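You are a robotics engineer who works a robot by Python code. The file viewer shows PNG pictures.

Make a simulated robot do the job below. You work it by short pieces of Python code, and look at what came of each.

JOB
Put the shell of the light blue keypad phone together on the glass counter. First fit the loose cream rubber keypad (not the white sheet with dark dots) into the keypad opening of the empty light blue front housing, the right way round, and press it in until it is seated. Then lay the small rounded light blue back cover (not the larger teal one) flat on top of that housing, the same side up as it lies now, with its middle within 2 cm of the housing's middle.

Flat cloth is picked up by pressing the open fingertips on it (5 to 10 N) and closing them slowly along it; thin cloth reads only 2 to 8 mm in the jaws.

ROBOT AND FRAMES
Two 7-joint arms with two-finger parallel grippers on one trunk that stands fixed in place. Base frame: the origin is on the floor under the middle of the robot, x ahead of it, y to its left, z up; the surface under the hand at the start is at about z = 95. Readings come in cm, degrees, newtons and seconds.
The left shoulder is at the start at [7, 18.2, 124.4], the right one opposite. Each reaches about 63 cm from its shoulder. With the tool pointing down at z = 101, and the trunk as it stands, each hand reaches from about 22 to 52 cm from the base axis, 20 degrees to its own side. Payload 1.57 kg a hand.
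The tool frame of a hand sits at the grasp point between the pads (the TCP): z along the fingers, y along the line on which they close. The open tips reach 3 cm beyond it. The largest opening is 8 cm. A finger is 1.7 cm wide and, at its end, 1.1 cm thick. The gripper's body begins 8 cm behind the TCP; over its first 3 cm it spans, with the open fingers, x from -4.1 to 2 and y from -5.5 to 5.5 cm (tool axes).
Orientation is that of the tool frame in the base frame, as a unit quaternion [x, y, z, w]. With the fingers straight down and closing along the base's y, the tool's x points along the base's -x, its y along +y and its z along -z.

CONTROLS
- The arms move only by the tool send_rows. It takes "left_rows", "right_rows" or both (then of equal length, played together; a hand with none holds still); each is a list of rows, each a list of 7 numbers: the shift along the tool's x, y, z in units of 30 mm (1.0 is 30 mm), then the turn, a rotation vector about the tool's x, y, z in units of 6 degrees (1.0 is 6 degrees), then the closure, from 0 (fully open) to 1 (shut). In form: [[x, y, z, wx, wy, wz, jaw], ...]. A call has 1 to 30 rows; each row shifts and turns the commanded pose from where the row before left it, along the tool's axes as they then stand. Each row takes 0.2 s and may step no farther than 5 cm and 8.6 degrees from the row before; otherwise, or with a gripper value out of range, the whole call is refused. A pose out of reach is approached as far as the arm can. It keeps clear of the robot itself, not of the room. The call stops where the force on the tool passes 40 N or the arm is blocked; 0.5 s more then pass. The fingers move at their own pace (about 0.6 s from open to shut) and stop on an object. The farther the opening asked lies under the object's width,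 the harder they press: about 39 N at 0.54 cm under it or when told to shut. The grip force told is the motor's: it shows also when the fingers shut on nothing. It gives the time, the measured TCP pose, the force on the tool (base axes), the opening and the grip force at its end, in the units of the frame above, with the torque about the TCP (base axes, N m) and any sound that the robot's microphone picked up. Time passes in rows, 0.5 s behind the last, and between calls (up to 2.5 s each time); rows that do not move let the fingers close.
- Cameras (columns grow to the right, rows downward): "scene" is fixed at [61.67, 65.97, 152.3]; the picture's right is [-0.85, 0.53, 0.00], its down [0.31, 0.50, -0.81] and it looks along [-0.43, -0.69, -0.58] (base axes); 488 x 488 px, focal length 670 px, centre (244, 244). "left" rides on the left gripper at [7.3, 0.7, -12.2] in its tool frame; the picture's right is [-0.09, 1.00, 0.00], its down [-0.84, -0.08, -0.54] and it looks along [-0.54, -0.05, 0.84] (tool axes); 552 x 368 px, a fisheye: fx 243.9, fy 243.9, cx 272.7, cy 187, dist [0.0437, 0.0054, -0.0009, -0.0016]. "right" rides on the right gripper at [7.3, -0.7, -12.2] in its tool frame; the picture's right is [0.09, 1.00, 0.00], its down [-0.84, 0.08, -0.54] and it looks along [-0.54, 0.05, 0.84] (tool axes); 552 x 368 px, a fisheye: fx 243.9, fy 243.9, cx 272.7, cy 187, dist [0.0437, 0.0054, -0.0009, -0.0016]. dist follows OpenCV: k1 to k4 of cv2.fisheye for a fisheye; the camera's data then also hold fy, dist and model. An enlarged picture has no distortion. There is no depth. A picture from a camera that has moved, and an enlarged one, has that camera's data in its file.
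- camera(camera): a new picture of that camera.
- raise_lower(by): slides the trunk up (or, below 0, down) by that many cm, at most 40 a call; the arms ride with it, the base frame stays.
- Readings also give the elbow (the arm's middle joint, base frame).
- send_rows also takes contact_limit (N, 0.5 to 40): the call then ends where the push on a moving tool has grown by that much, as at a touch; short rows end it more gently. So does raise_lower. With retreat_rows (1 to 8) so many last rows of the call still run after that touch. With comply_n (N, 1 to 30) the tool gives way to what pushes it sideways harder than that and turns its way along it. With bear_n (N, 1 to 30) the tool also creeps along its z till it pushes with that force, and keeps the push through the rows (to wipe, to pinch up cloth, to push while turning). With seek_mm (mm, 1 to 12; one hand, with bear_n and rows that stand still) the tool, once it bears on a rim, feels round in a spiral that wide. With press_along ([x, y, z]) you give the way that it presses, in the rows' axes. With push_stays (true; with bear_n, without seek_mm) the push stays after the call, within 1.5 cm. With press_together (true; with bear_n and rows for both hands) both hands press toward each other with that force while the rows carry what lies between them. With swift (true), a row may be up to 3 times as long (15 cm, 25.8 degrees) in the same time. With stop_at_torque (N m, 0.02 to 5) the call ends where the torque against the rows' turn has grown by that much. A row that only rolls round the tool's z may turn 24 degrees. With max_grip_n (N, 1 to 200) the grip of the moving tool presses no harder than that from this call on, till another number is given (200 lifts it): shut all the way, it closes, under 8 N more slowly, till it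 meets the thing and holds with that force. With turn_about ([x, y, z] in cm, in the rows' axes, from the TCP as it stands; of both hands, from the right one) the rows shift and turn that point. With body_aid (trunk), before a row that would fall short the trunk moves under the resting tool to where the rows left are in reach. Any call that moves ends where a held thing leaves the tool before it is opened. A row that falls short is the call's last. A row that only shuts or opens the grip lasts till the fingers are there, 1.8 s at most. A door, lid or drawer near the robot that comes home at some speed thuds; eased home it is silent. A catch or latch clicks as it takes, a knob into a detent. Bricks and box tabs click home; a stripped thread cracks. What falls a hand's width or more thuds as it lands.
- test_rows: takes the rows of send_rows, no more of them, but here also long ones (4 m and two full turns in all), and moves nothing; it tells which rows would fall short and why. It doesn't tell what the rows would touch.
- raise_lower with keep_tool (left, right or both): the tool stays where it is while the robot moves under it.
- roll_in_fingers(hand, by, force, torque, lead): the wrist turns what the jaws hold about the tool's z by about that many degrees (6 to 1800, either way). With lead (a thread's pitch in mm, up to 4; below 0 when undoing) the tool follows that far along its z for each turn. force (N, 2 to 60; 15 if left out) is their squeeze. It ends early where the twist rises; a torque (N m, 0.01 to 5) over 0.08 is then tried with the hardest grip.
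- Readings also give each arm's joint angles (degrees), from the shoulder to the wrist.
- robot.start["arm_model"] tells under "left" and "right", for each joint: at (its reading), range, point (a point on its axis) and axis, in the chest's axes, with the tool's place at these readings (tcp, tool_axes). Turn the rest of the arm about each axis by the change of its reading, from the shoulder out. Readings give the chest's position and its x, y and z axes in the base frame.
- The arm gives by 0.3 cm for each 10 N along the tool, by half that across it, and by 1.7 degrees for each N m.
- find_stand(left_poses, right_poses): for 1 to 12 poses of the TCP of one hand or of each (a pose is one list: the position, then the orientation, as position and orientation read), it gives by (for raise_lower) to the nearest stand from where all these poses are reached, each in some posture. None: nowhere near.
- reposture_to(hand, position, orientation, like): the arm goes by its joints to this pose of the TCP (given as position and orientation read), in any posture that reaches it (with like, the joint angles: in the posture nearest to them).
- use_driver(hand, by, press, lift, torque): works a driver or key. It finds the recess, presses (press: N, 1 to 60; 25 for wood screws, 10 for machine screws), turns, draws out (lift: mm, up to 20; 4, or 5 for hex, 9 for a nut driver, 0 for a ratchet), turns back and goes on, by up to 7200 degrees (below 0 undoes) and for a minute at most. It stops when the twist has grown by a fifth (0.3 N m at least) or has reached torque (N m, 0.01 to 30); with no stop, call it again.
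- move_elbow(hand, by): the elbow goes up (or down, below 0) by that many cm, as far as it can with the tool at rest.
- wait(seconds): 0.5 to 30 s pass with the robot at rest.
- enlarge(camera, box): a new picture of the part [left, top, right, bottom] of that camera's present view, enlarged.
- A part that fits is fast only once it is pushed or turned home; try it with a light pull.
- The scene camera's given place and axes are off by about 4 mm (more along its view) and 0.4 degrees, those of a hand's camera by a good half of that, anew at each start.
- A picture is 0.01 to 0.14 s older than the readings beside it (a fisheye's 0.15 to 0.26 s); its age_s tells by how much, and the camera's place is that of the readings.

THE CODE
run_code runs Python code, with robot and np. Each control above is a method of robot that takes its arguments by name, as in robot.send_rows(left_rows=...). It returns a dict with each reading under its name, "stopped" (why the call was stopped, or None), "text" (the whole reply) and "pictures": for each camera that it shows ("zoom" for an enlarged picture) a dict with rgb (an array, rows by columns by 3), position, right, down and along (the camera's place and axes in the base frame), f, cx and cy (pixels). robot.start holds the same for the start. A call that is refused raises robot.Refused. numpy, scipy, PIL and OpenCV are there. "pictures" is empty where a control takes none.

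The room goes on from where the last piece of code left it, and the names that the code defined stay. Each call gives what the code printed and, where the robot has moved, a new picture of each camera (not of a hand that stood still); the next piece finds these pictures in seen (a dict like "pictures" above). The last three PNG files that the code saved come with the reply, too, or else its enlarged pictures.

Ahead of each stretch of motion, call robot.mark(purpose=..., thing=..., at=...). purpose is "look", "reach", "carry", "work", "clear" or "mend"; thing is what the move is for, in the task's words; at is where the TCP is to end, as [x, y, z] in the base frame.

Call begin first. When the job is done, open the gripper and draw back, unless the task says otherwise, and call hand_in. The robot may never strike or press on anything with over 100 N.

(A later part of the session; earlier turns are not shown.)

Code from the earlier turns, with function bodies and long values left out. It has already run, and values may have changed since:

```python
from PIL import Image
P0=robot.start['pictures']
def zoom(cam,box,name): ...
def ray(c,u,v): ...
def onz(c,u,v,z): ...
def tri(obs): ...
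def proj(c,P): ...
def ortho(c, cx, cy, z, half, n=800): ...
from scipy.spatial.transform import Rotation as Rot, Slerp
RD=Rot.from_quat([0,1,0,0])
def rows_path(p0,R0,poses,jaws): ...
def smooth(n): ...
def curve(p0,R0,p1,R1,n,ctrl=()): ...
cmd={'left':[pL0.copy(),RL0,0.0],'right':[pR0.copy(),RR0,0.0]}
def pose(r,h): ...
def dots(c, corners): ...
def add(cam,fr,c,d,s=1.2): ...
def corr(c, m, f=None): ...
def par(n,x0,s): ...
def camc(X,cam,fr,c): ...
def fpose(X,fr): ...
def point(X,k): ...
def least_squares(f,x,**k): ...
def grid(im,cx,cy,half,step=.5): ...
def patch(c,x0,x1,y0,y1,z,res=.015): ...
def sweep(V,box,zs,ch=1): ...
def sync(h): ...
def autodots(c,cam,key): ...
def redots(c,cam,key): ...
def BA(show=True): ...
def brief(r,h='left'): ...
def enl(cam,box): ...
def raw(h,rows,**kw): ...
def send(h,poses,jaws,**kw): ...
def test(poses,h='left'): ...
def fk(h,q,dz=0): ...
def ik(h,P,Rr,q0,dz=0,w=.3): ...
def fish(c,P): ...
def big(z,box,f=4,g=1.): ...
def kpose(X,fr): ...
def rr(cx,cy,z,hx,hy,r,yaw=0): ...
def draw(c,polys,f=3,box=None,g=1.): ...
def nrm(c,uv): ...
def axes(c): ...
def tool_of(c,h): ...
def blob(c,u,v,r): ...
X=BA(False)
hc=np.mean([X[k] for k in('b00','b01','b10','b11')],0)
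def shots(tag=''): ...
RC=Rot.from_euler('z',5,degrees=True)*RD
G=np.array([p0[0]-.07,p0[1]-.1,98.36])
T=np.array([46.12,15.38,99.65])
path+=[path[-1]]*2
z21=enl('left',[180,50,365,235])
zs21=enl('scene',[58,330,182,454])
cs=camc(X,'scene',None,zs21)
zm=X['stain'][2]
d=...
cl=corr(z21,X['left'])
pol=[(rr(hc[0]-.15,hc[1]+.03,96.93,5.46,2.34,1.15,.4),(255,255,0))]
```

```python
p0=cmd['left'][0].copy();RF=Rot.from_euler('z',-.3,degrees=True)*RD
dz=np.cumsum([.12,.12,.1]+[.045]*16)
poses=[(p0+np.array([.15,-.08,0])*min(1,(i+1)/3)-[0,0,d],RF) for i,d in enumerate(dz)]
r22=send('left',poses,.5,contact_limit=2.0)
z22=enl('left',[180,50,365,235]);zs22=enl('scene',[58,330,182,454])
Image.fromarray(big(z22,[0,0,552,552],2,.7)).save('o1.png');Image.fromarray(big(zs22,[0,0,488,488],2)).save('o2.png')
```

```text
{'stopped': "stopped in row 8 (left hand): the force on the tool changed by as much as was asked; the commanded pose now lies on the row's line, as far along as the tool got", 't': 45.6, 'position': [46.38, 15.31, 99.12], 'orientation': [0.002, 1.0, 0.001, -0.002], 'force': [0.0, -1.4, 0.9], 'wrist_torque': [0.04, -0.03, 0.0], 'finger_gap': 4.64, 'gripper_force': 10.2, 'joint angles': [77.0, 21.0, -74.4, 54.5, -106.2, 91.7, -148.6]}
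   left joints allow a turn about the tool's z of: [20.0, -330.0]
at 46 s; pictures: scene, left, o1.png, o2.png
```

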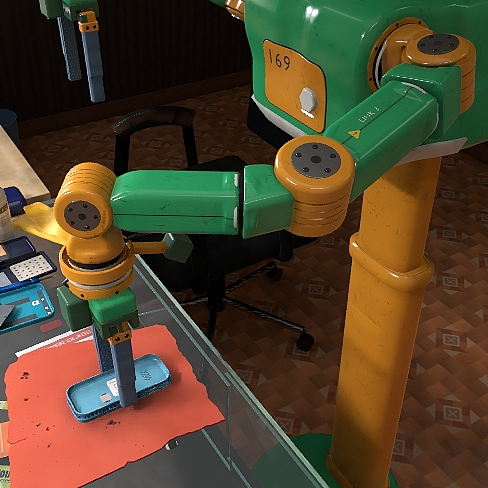

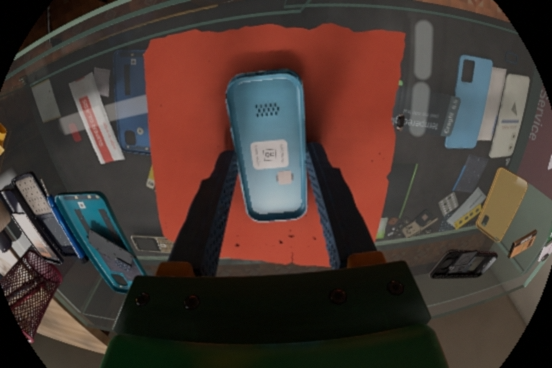

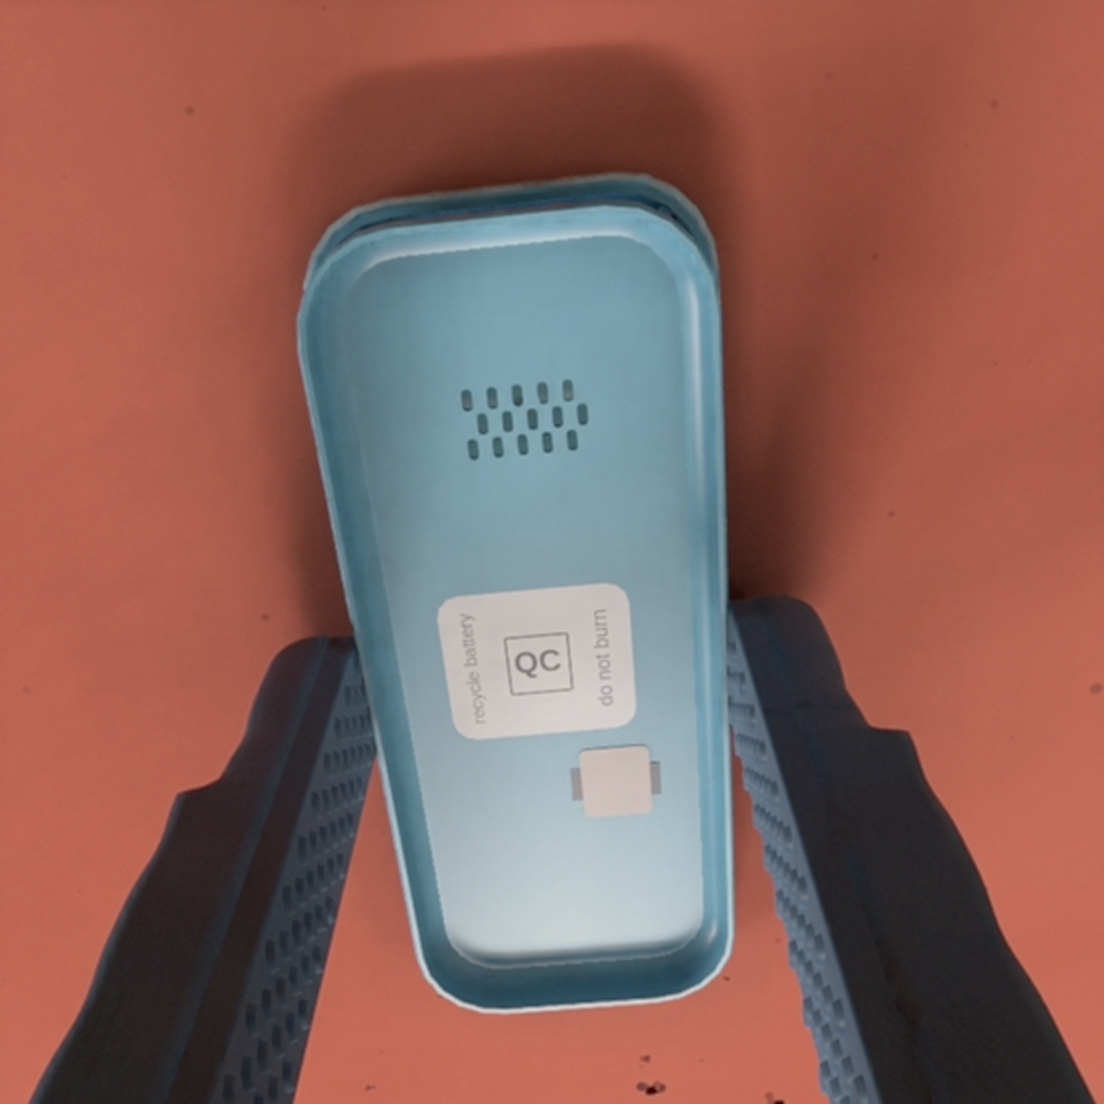

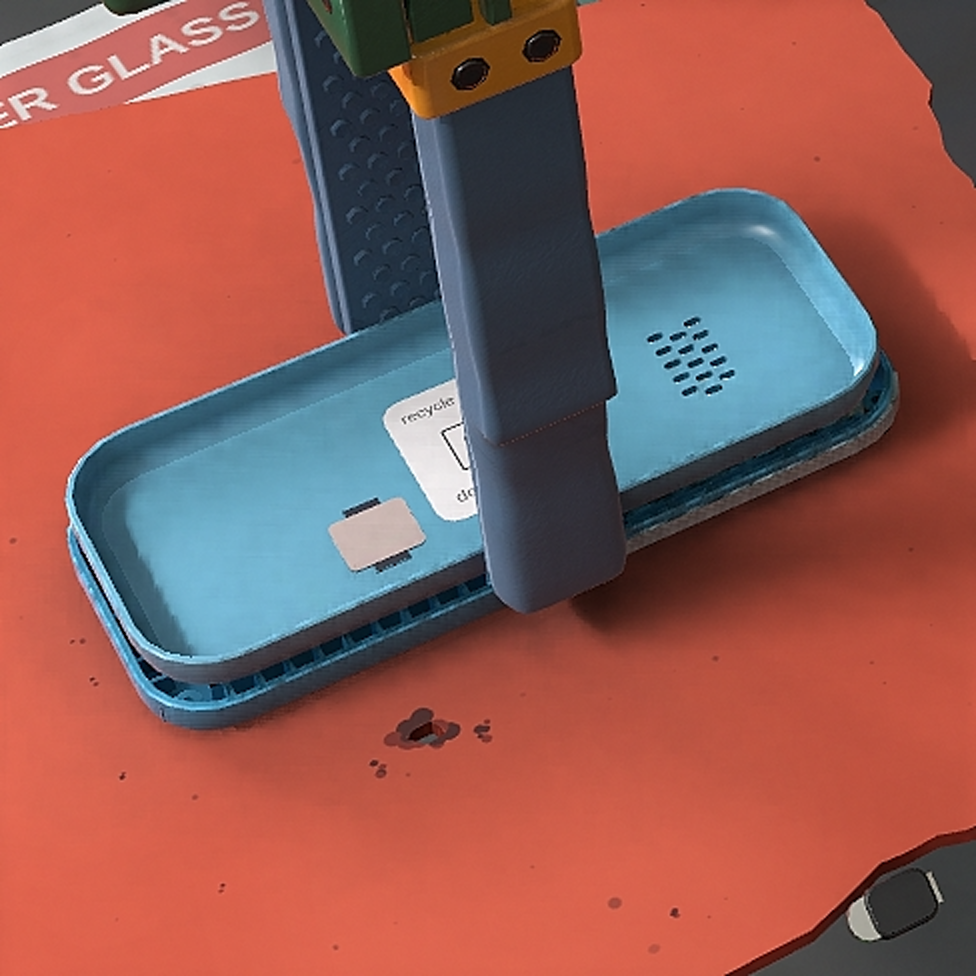

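```python
p0,R0=cmd['left'][:2];E=np.array([41,18,110.])
robot.mark(purpose='clear',thing='small rounded light blue back cover',at=E.tolist())
path=[(p0,R0)]*2+curve(p0,R0,E,RD,10,ctrl=[p0+[0,0,6]]);path+=[path[-1]]
r23=send('left',path,[.3,.2,.2,.15,.1,.05]+[0]*7)
zs23=enl('scene',[58,330,182,454]);z23=enl('left',[205,110,305,210])
Image.fromarray(big(z23,[0,0,552,552],2,.7)).save('o1.png');Image.fromarray(big(zs23,[0,0,488,488],2)).save('o2.png')
```

```text
{'stopped': None, 't': 48.9, 'position': [40.87, 18.23, 110.01], 'orientation': [0.002, 1.0, -0.002, 0.002], 'force': [-1.0, 0.6, 0.3], 'wrist_torque': [0.05, 0.02, 0.01], 'finger_gap': 7.99, 'gripper_force': 0.1, 'joint angles': [94.6, 40.1, -79.6, 84.6, -87.8, 103.2, -135.2]}
   left joints allow a turn about the tool's z of: [30.0, -300.0]
at 49 s; pictures: scene, left, o1.png, o2.png
```

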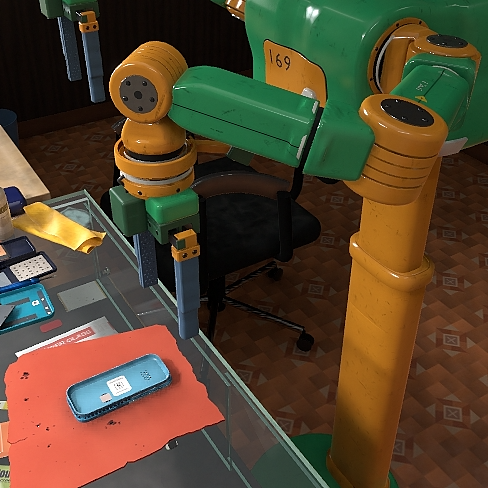

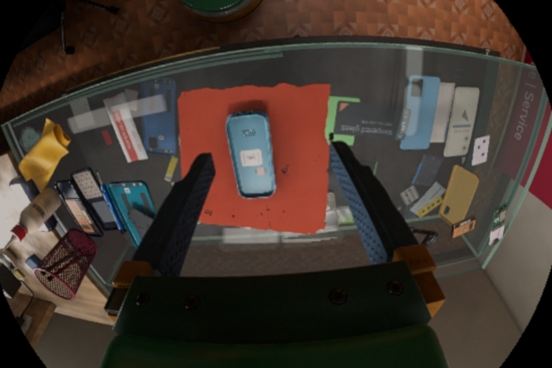

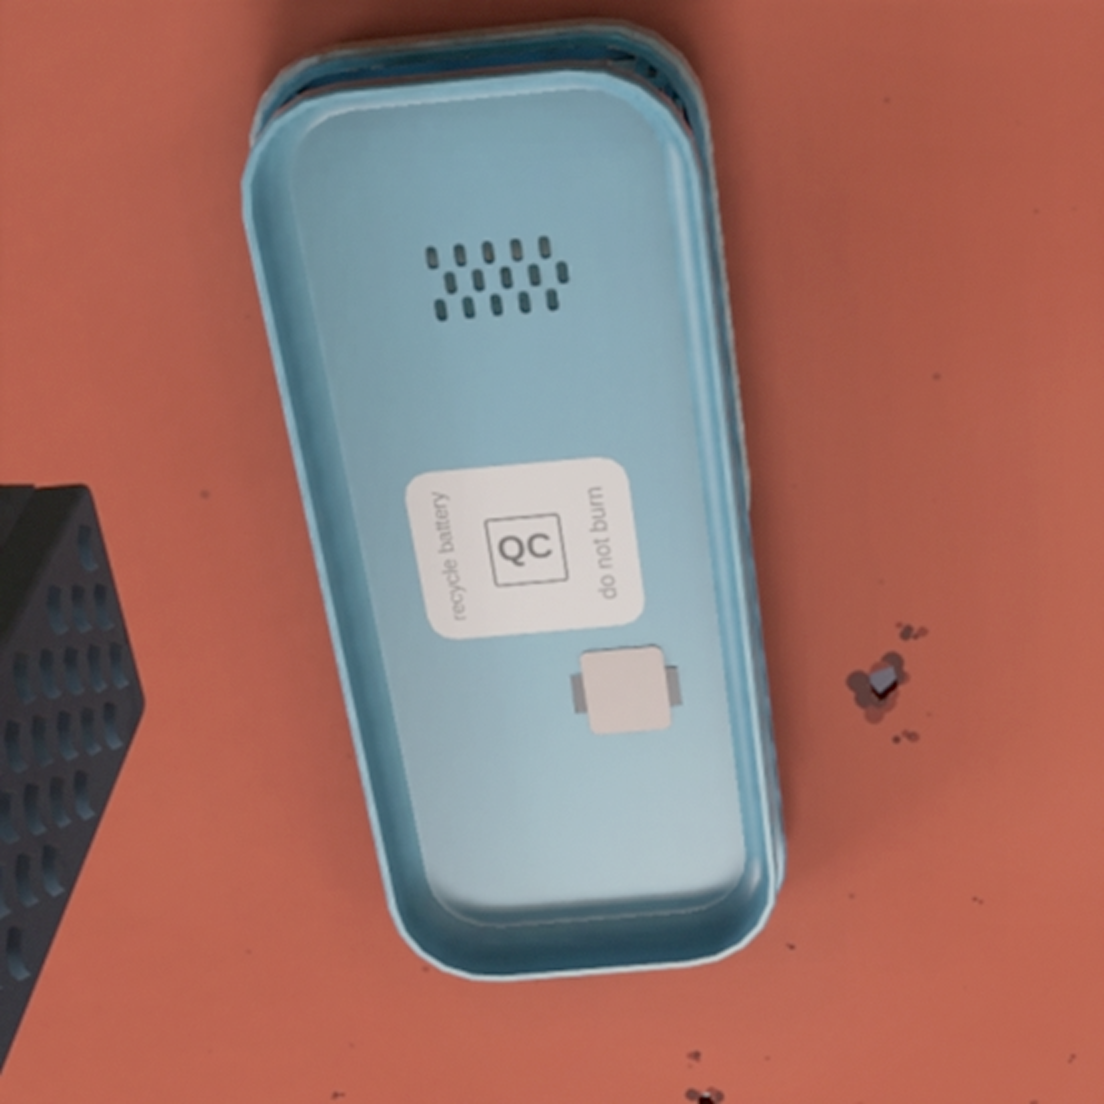

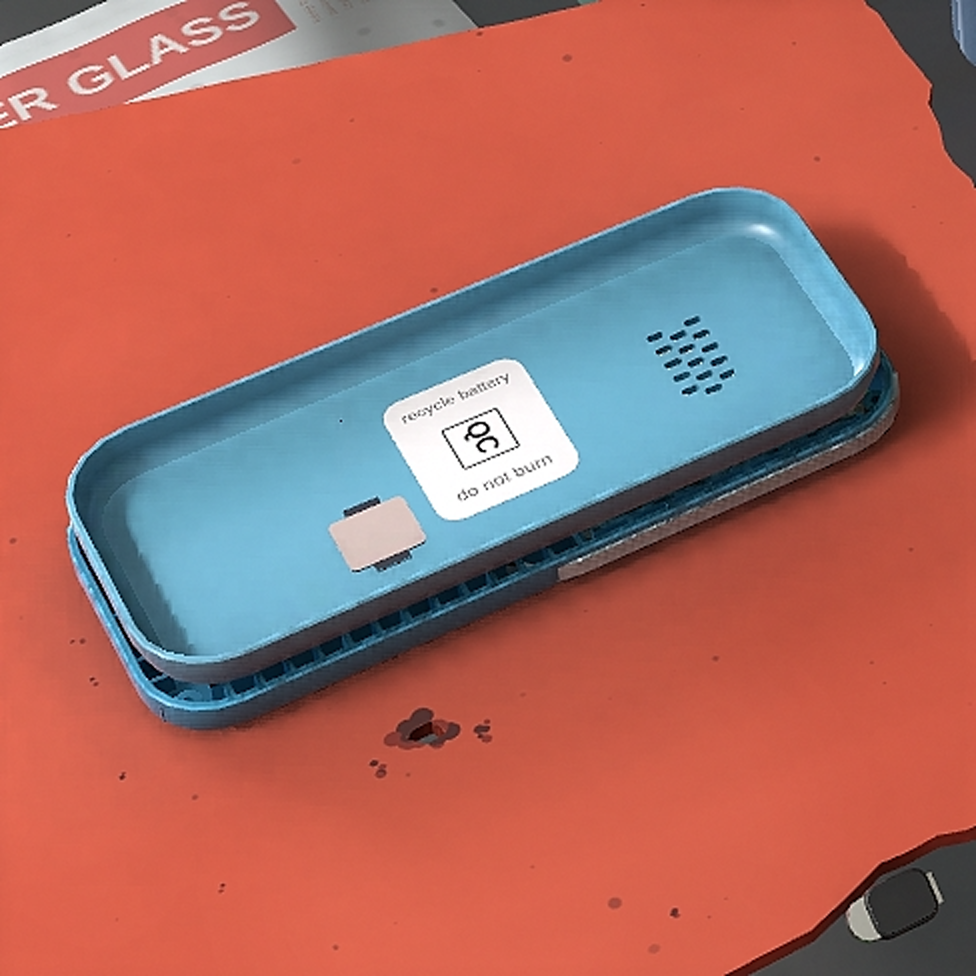

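```python
cs=camc(X,'scene',None,zs23);cl=corr(z23,X['left'])
ds=[onz(cs,a[0]/2,a[1]/2,zm)-onz(cl,b[0]/2,b[1]/2,zm) for a,b in[((715,658),(936,376)),((434,290),(205,494))]];print(ds)
cl['position']=cl['position']+np.mean(ds,0)
print('label',tri([(cs,481.5/2,438/2),(cl,526/2,549/2)]),'pad',tri([(cs,377/2,534/2),(cl,626/2,690/2)]),'slot',tri([(cs,692/2,321/2),(cl,432/2,257/2)]),'housing',hc)
Image.fromarray(np.hstack([P0['scene']['rgb'],robot.camera(camera='scene')['pictures']['scene']['rgb'],draw(cs,[(rr(hc[0],hc[1],96.45,5.46,2.33,1.15),(255,255,0))],1)])).save('o1.png')
```

```text
[array([0.314, 0.039, 0.   ]), array([0.281, 0.066, 0.   ])]
label (array([46.271, 15.269, 95.881]), [0.0, 0.0]) pad (array([48.187, 16.166, 95.891]), [0.0, 0.0]) slot (array([42.804, 14.763, 95.87 ]), [0.0, 0.0]) housing [46.249 15.431 95.631]
at 49 s; pictures: o1.png
```

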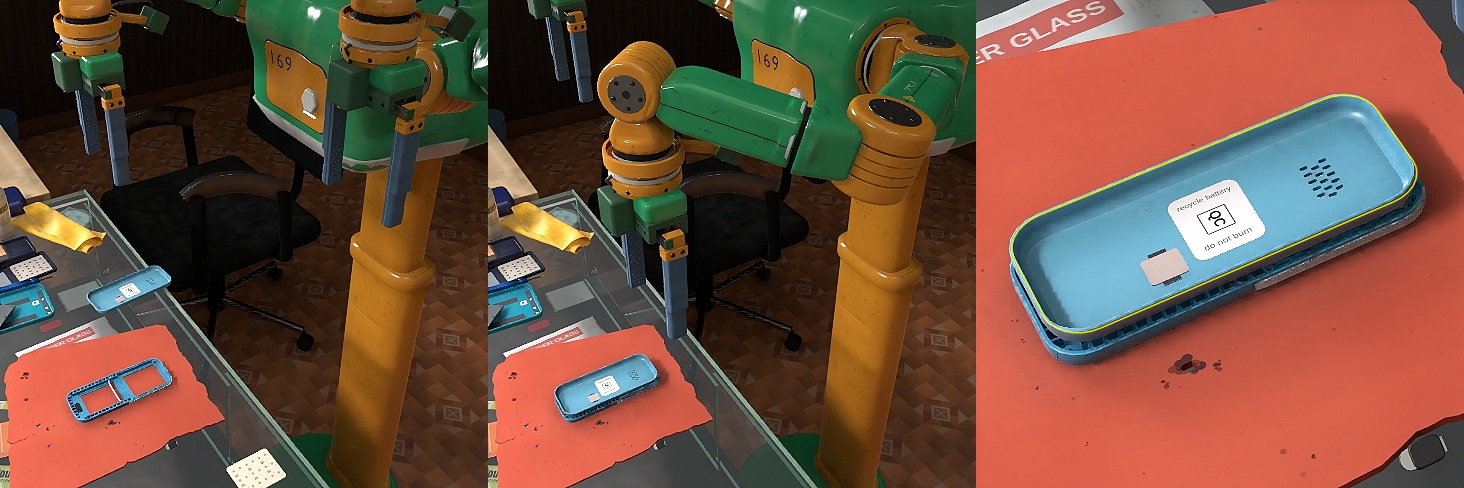

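Request:
hand_in()

```text
Handed in.
```

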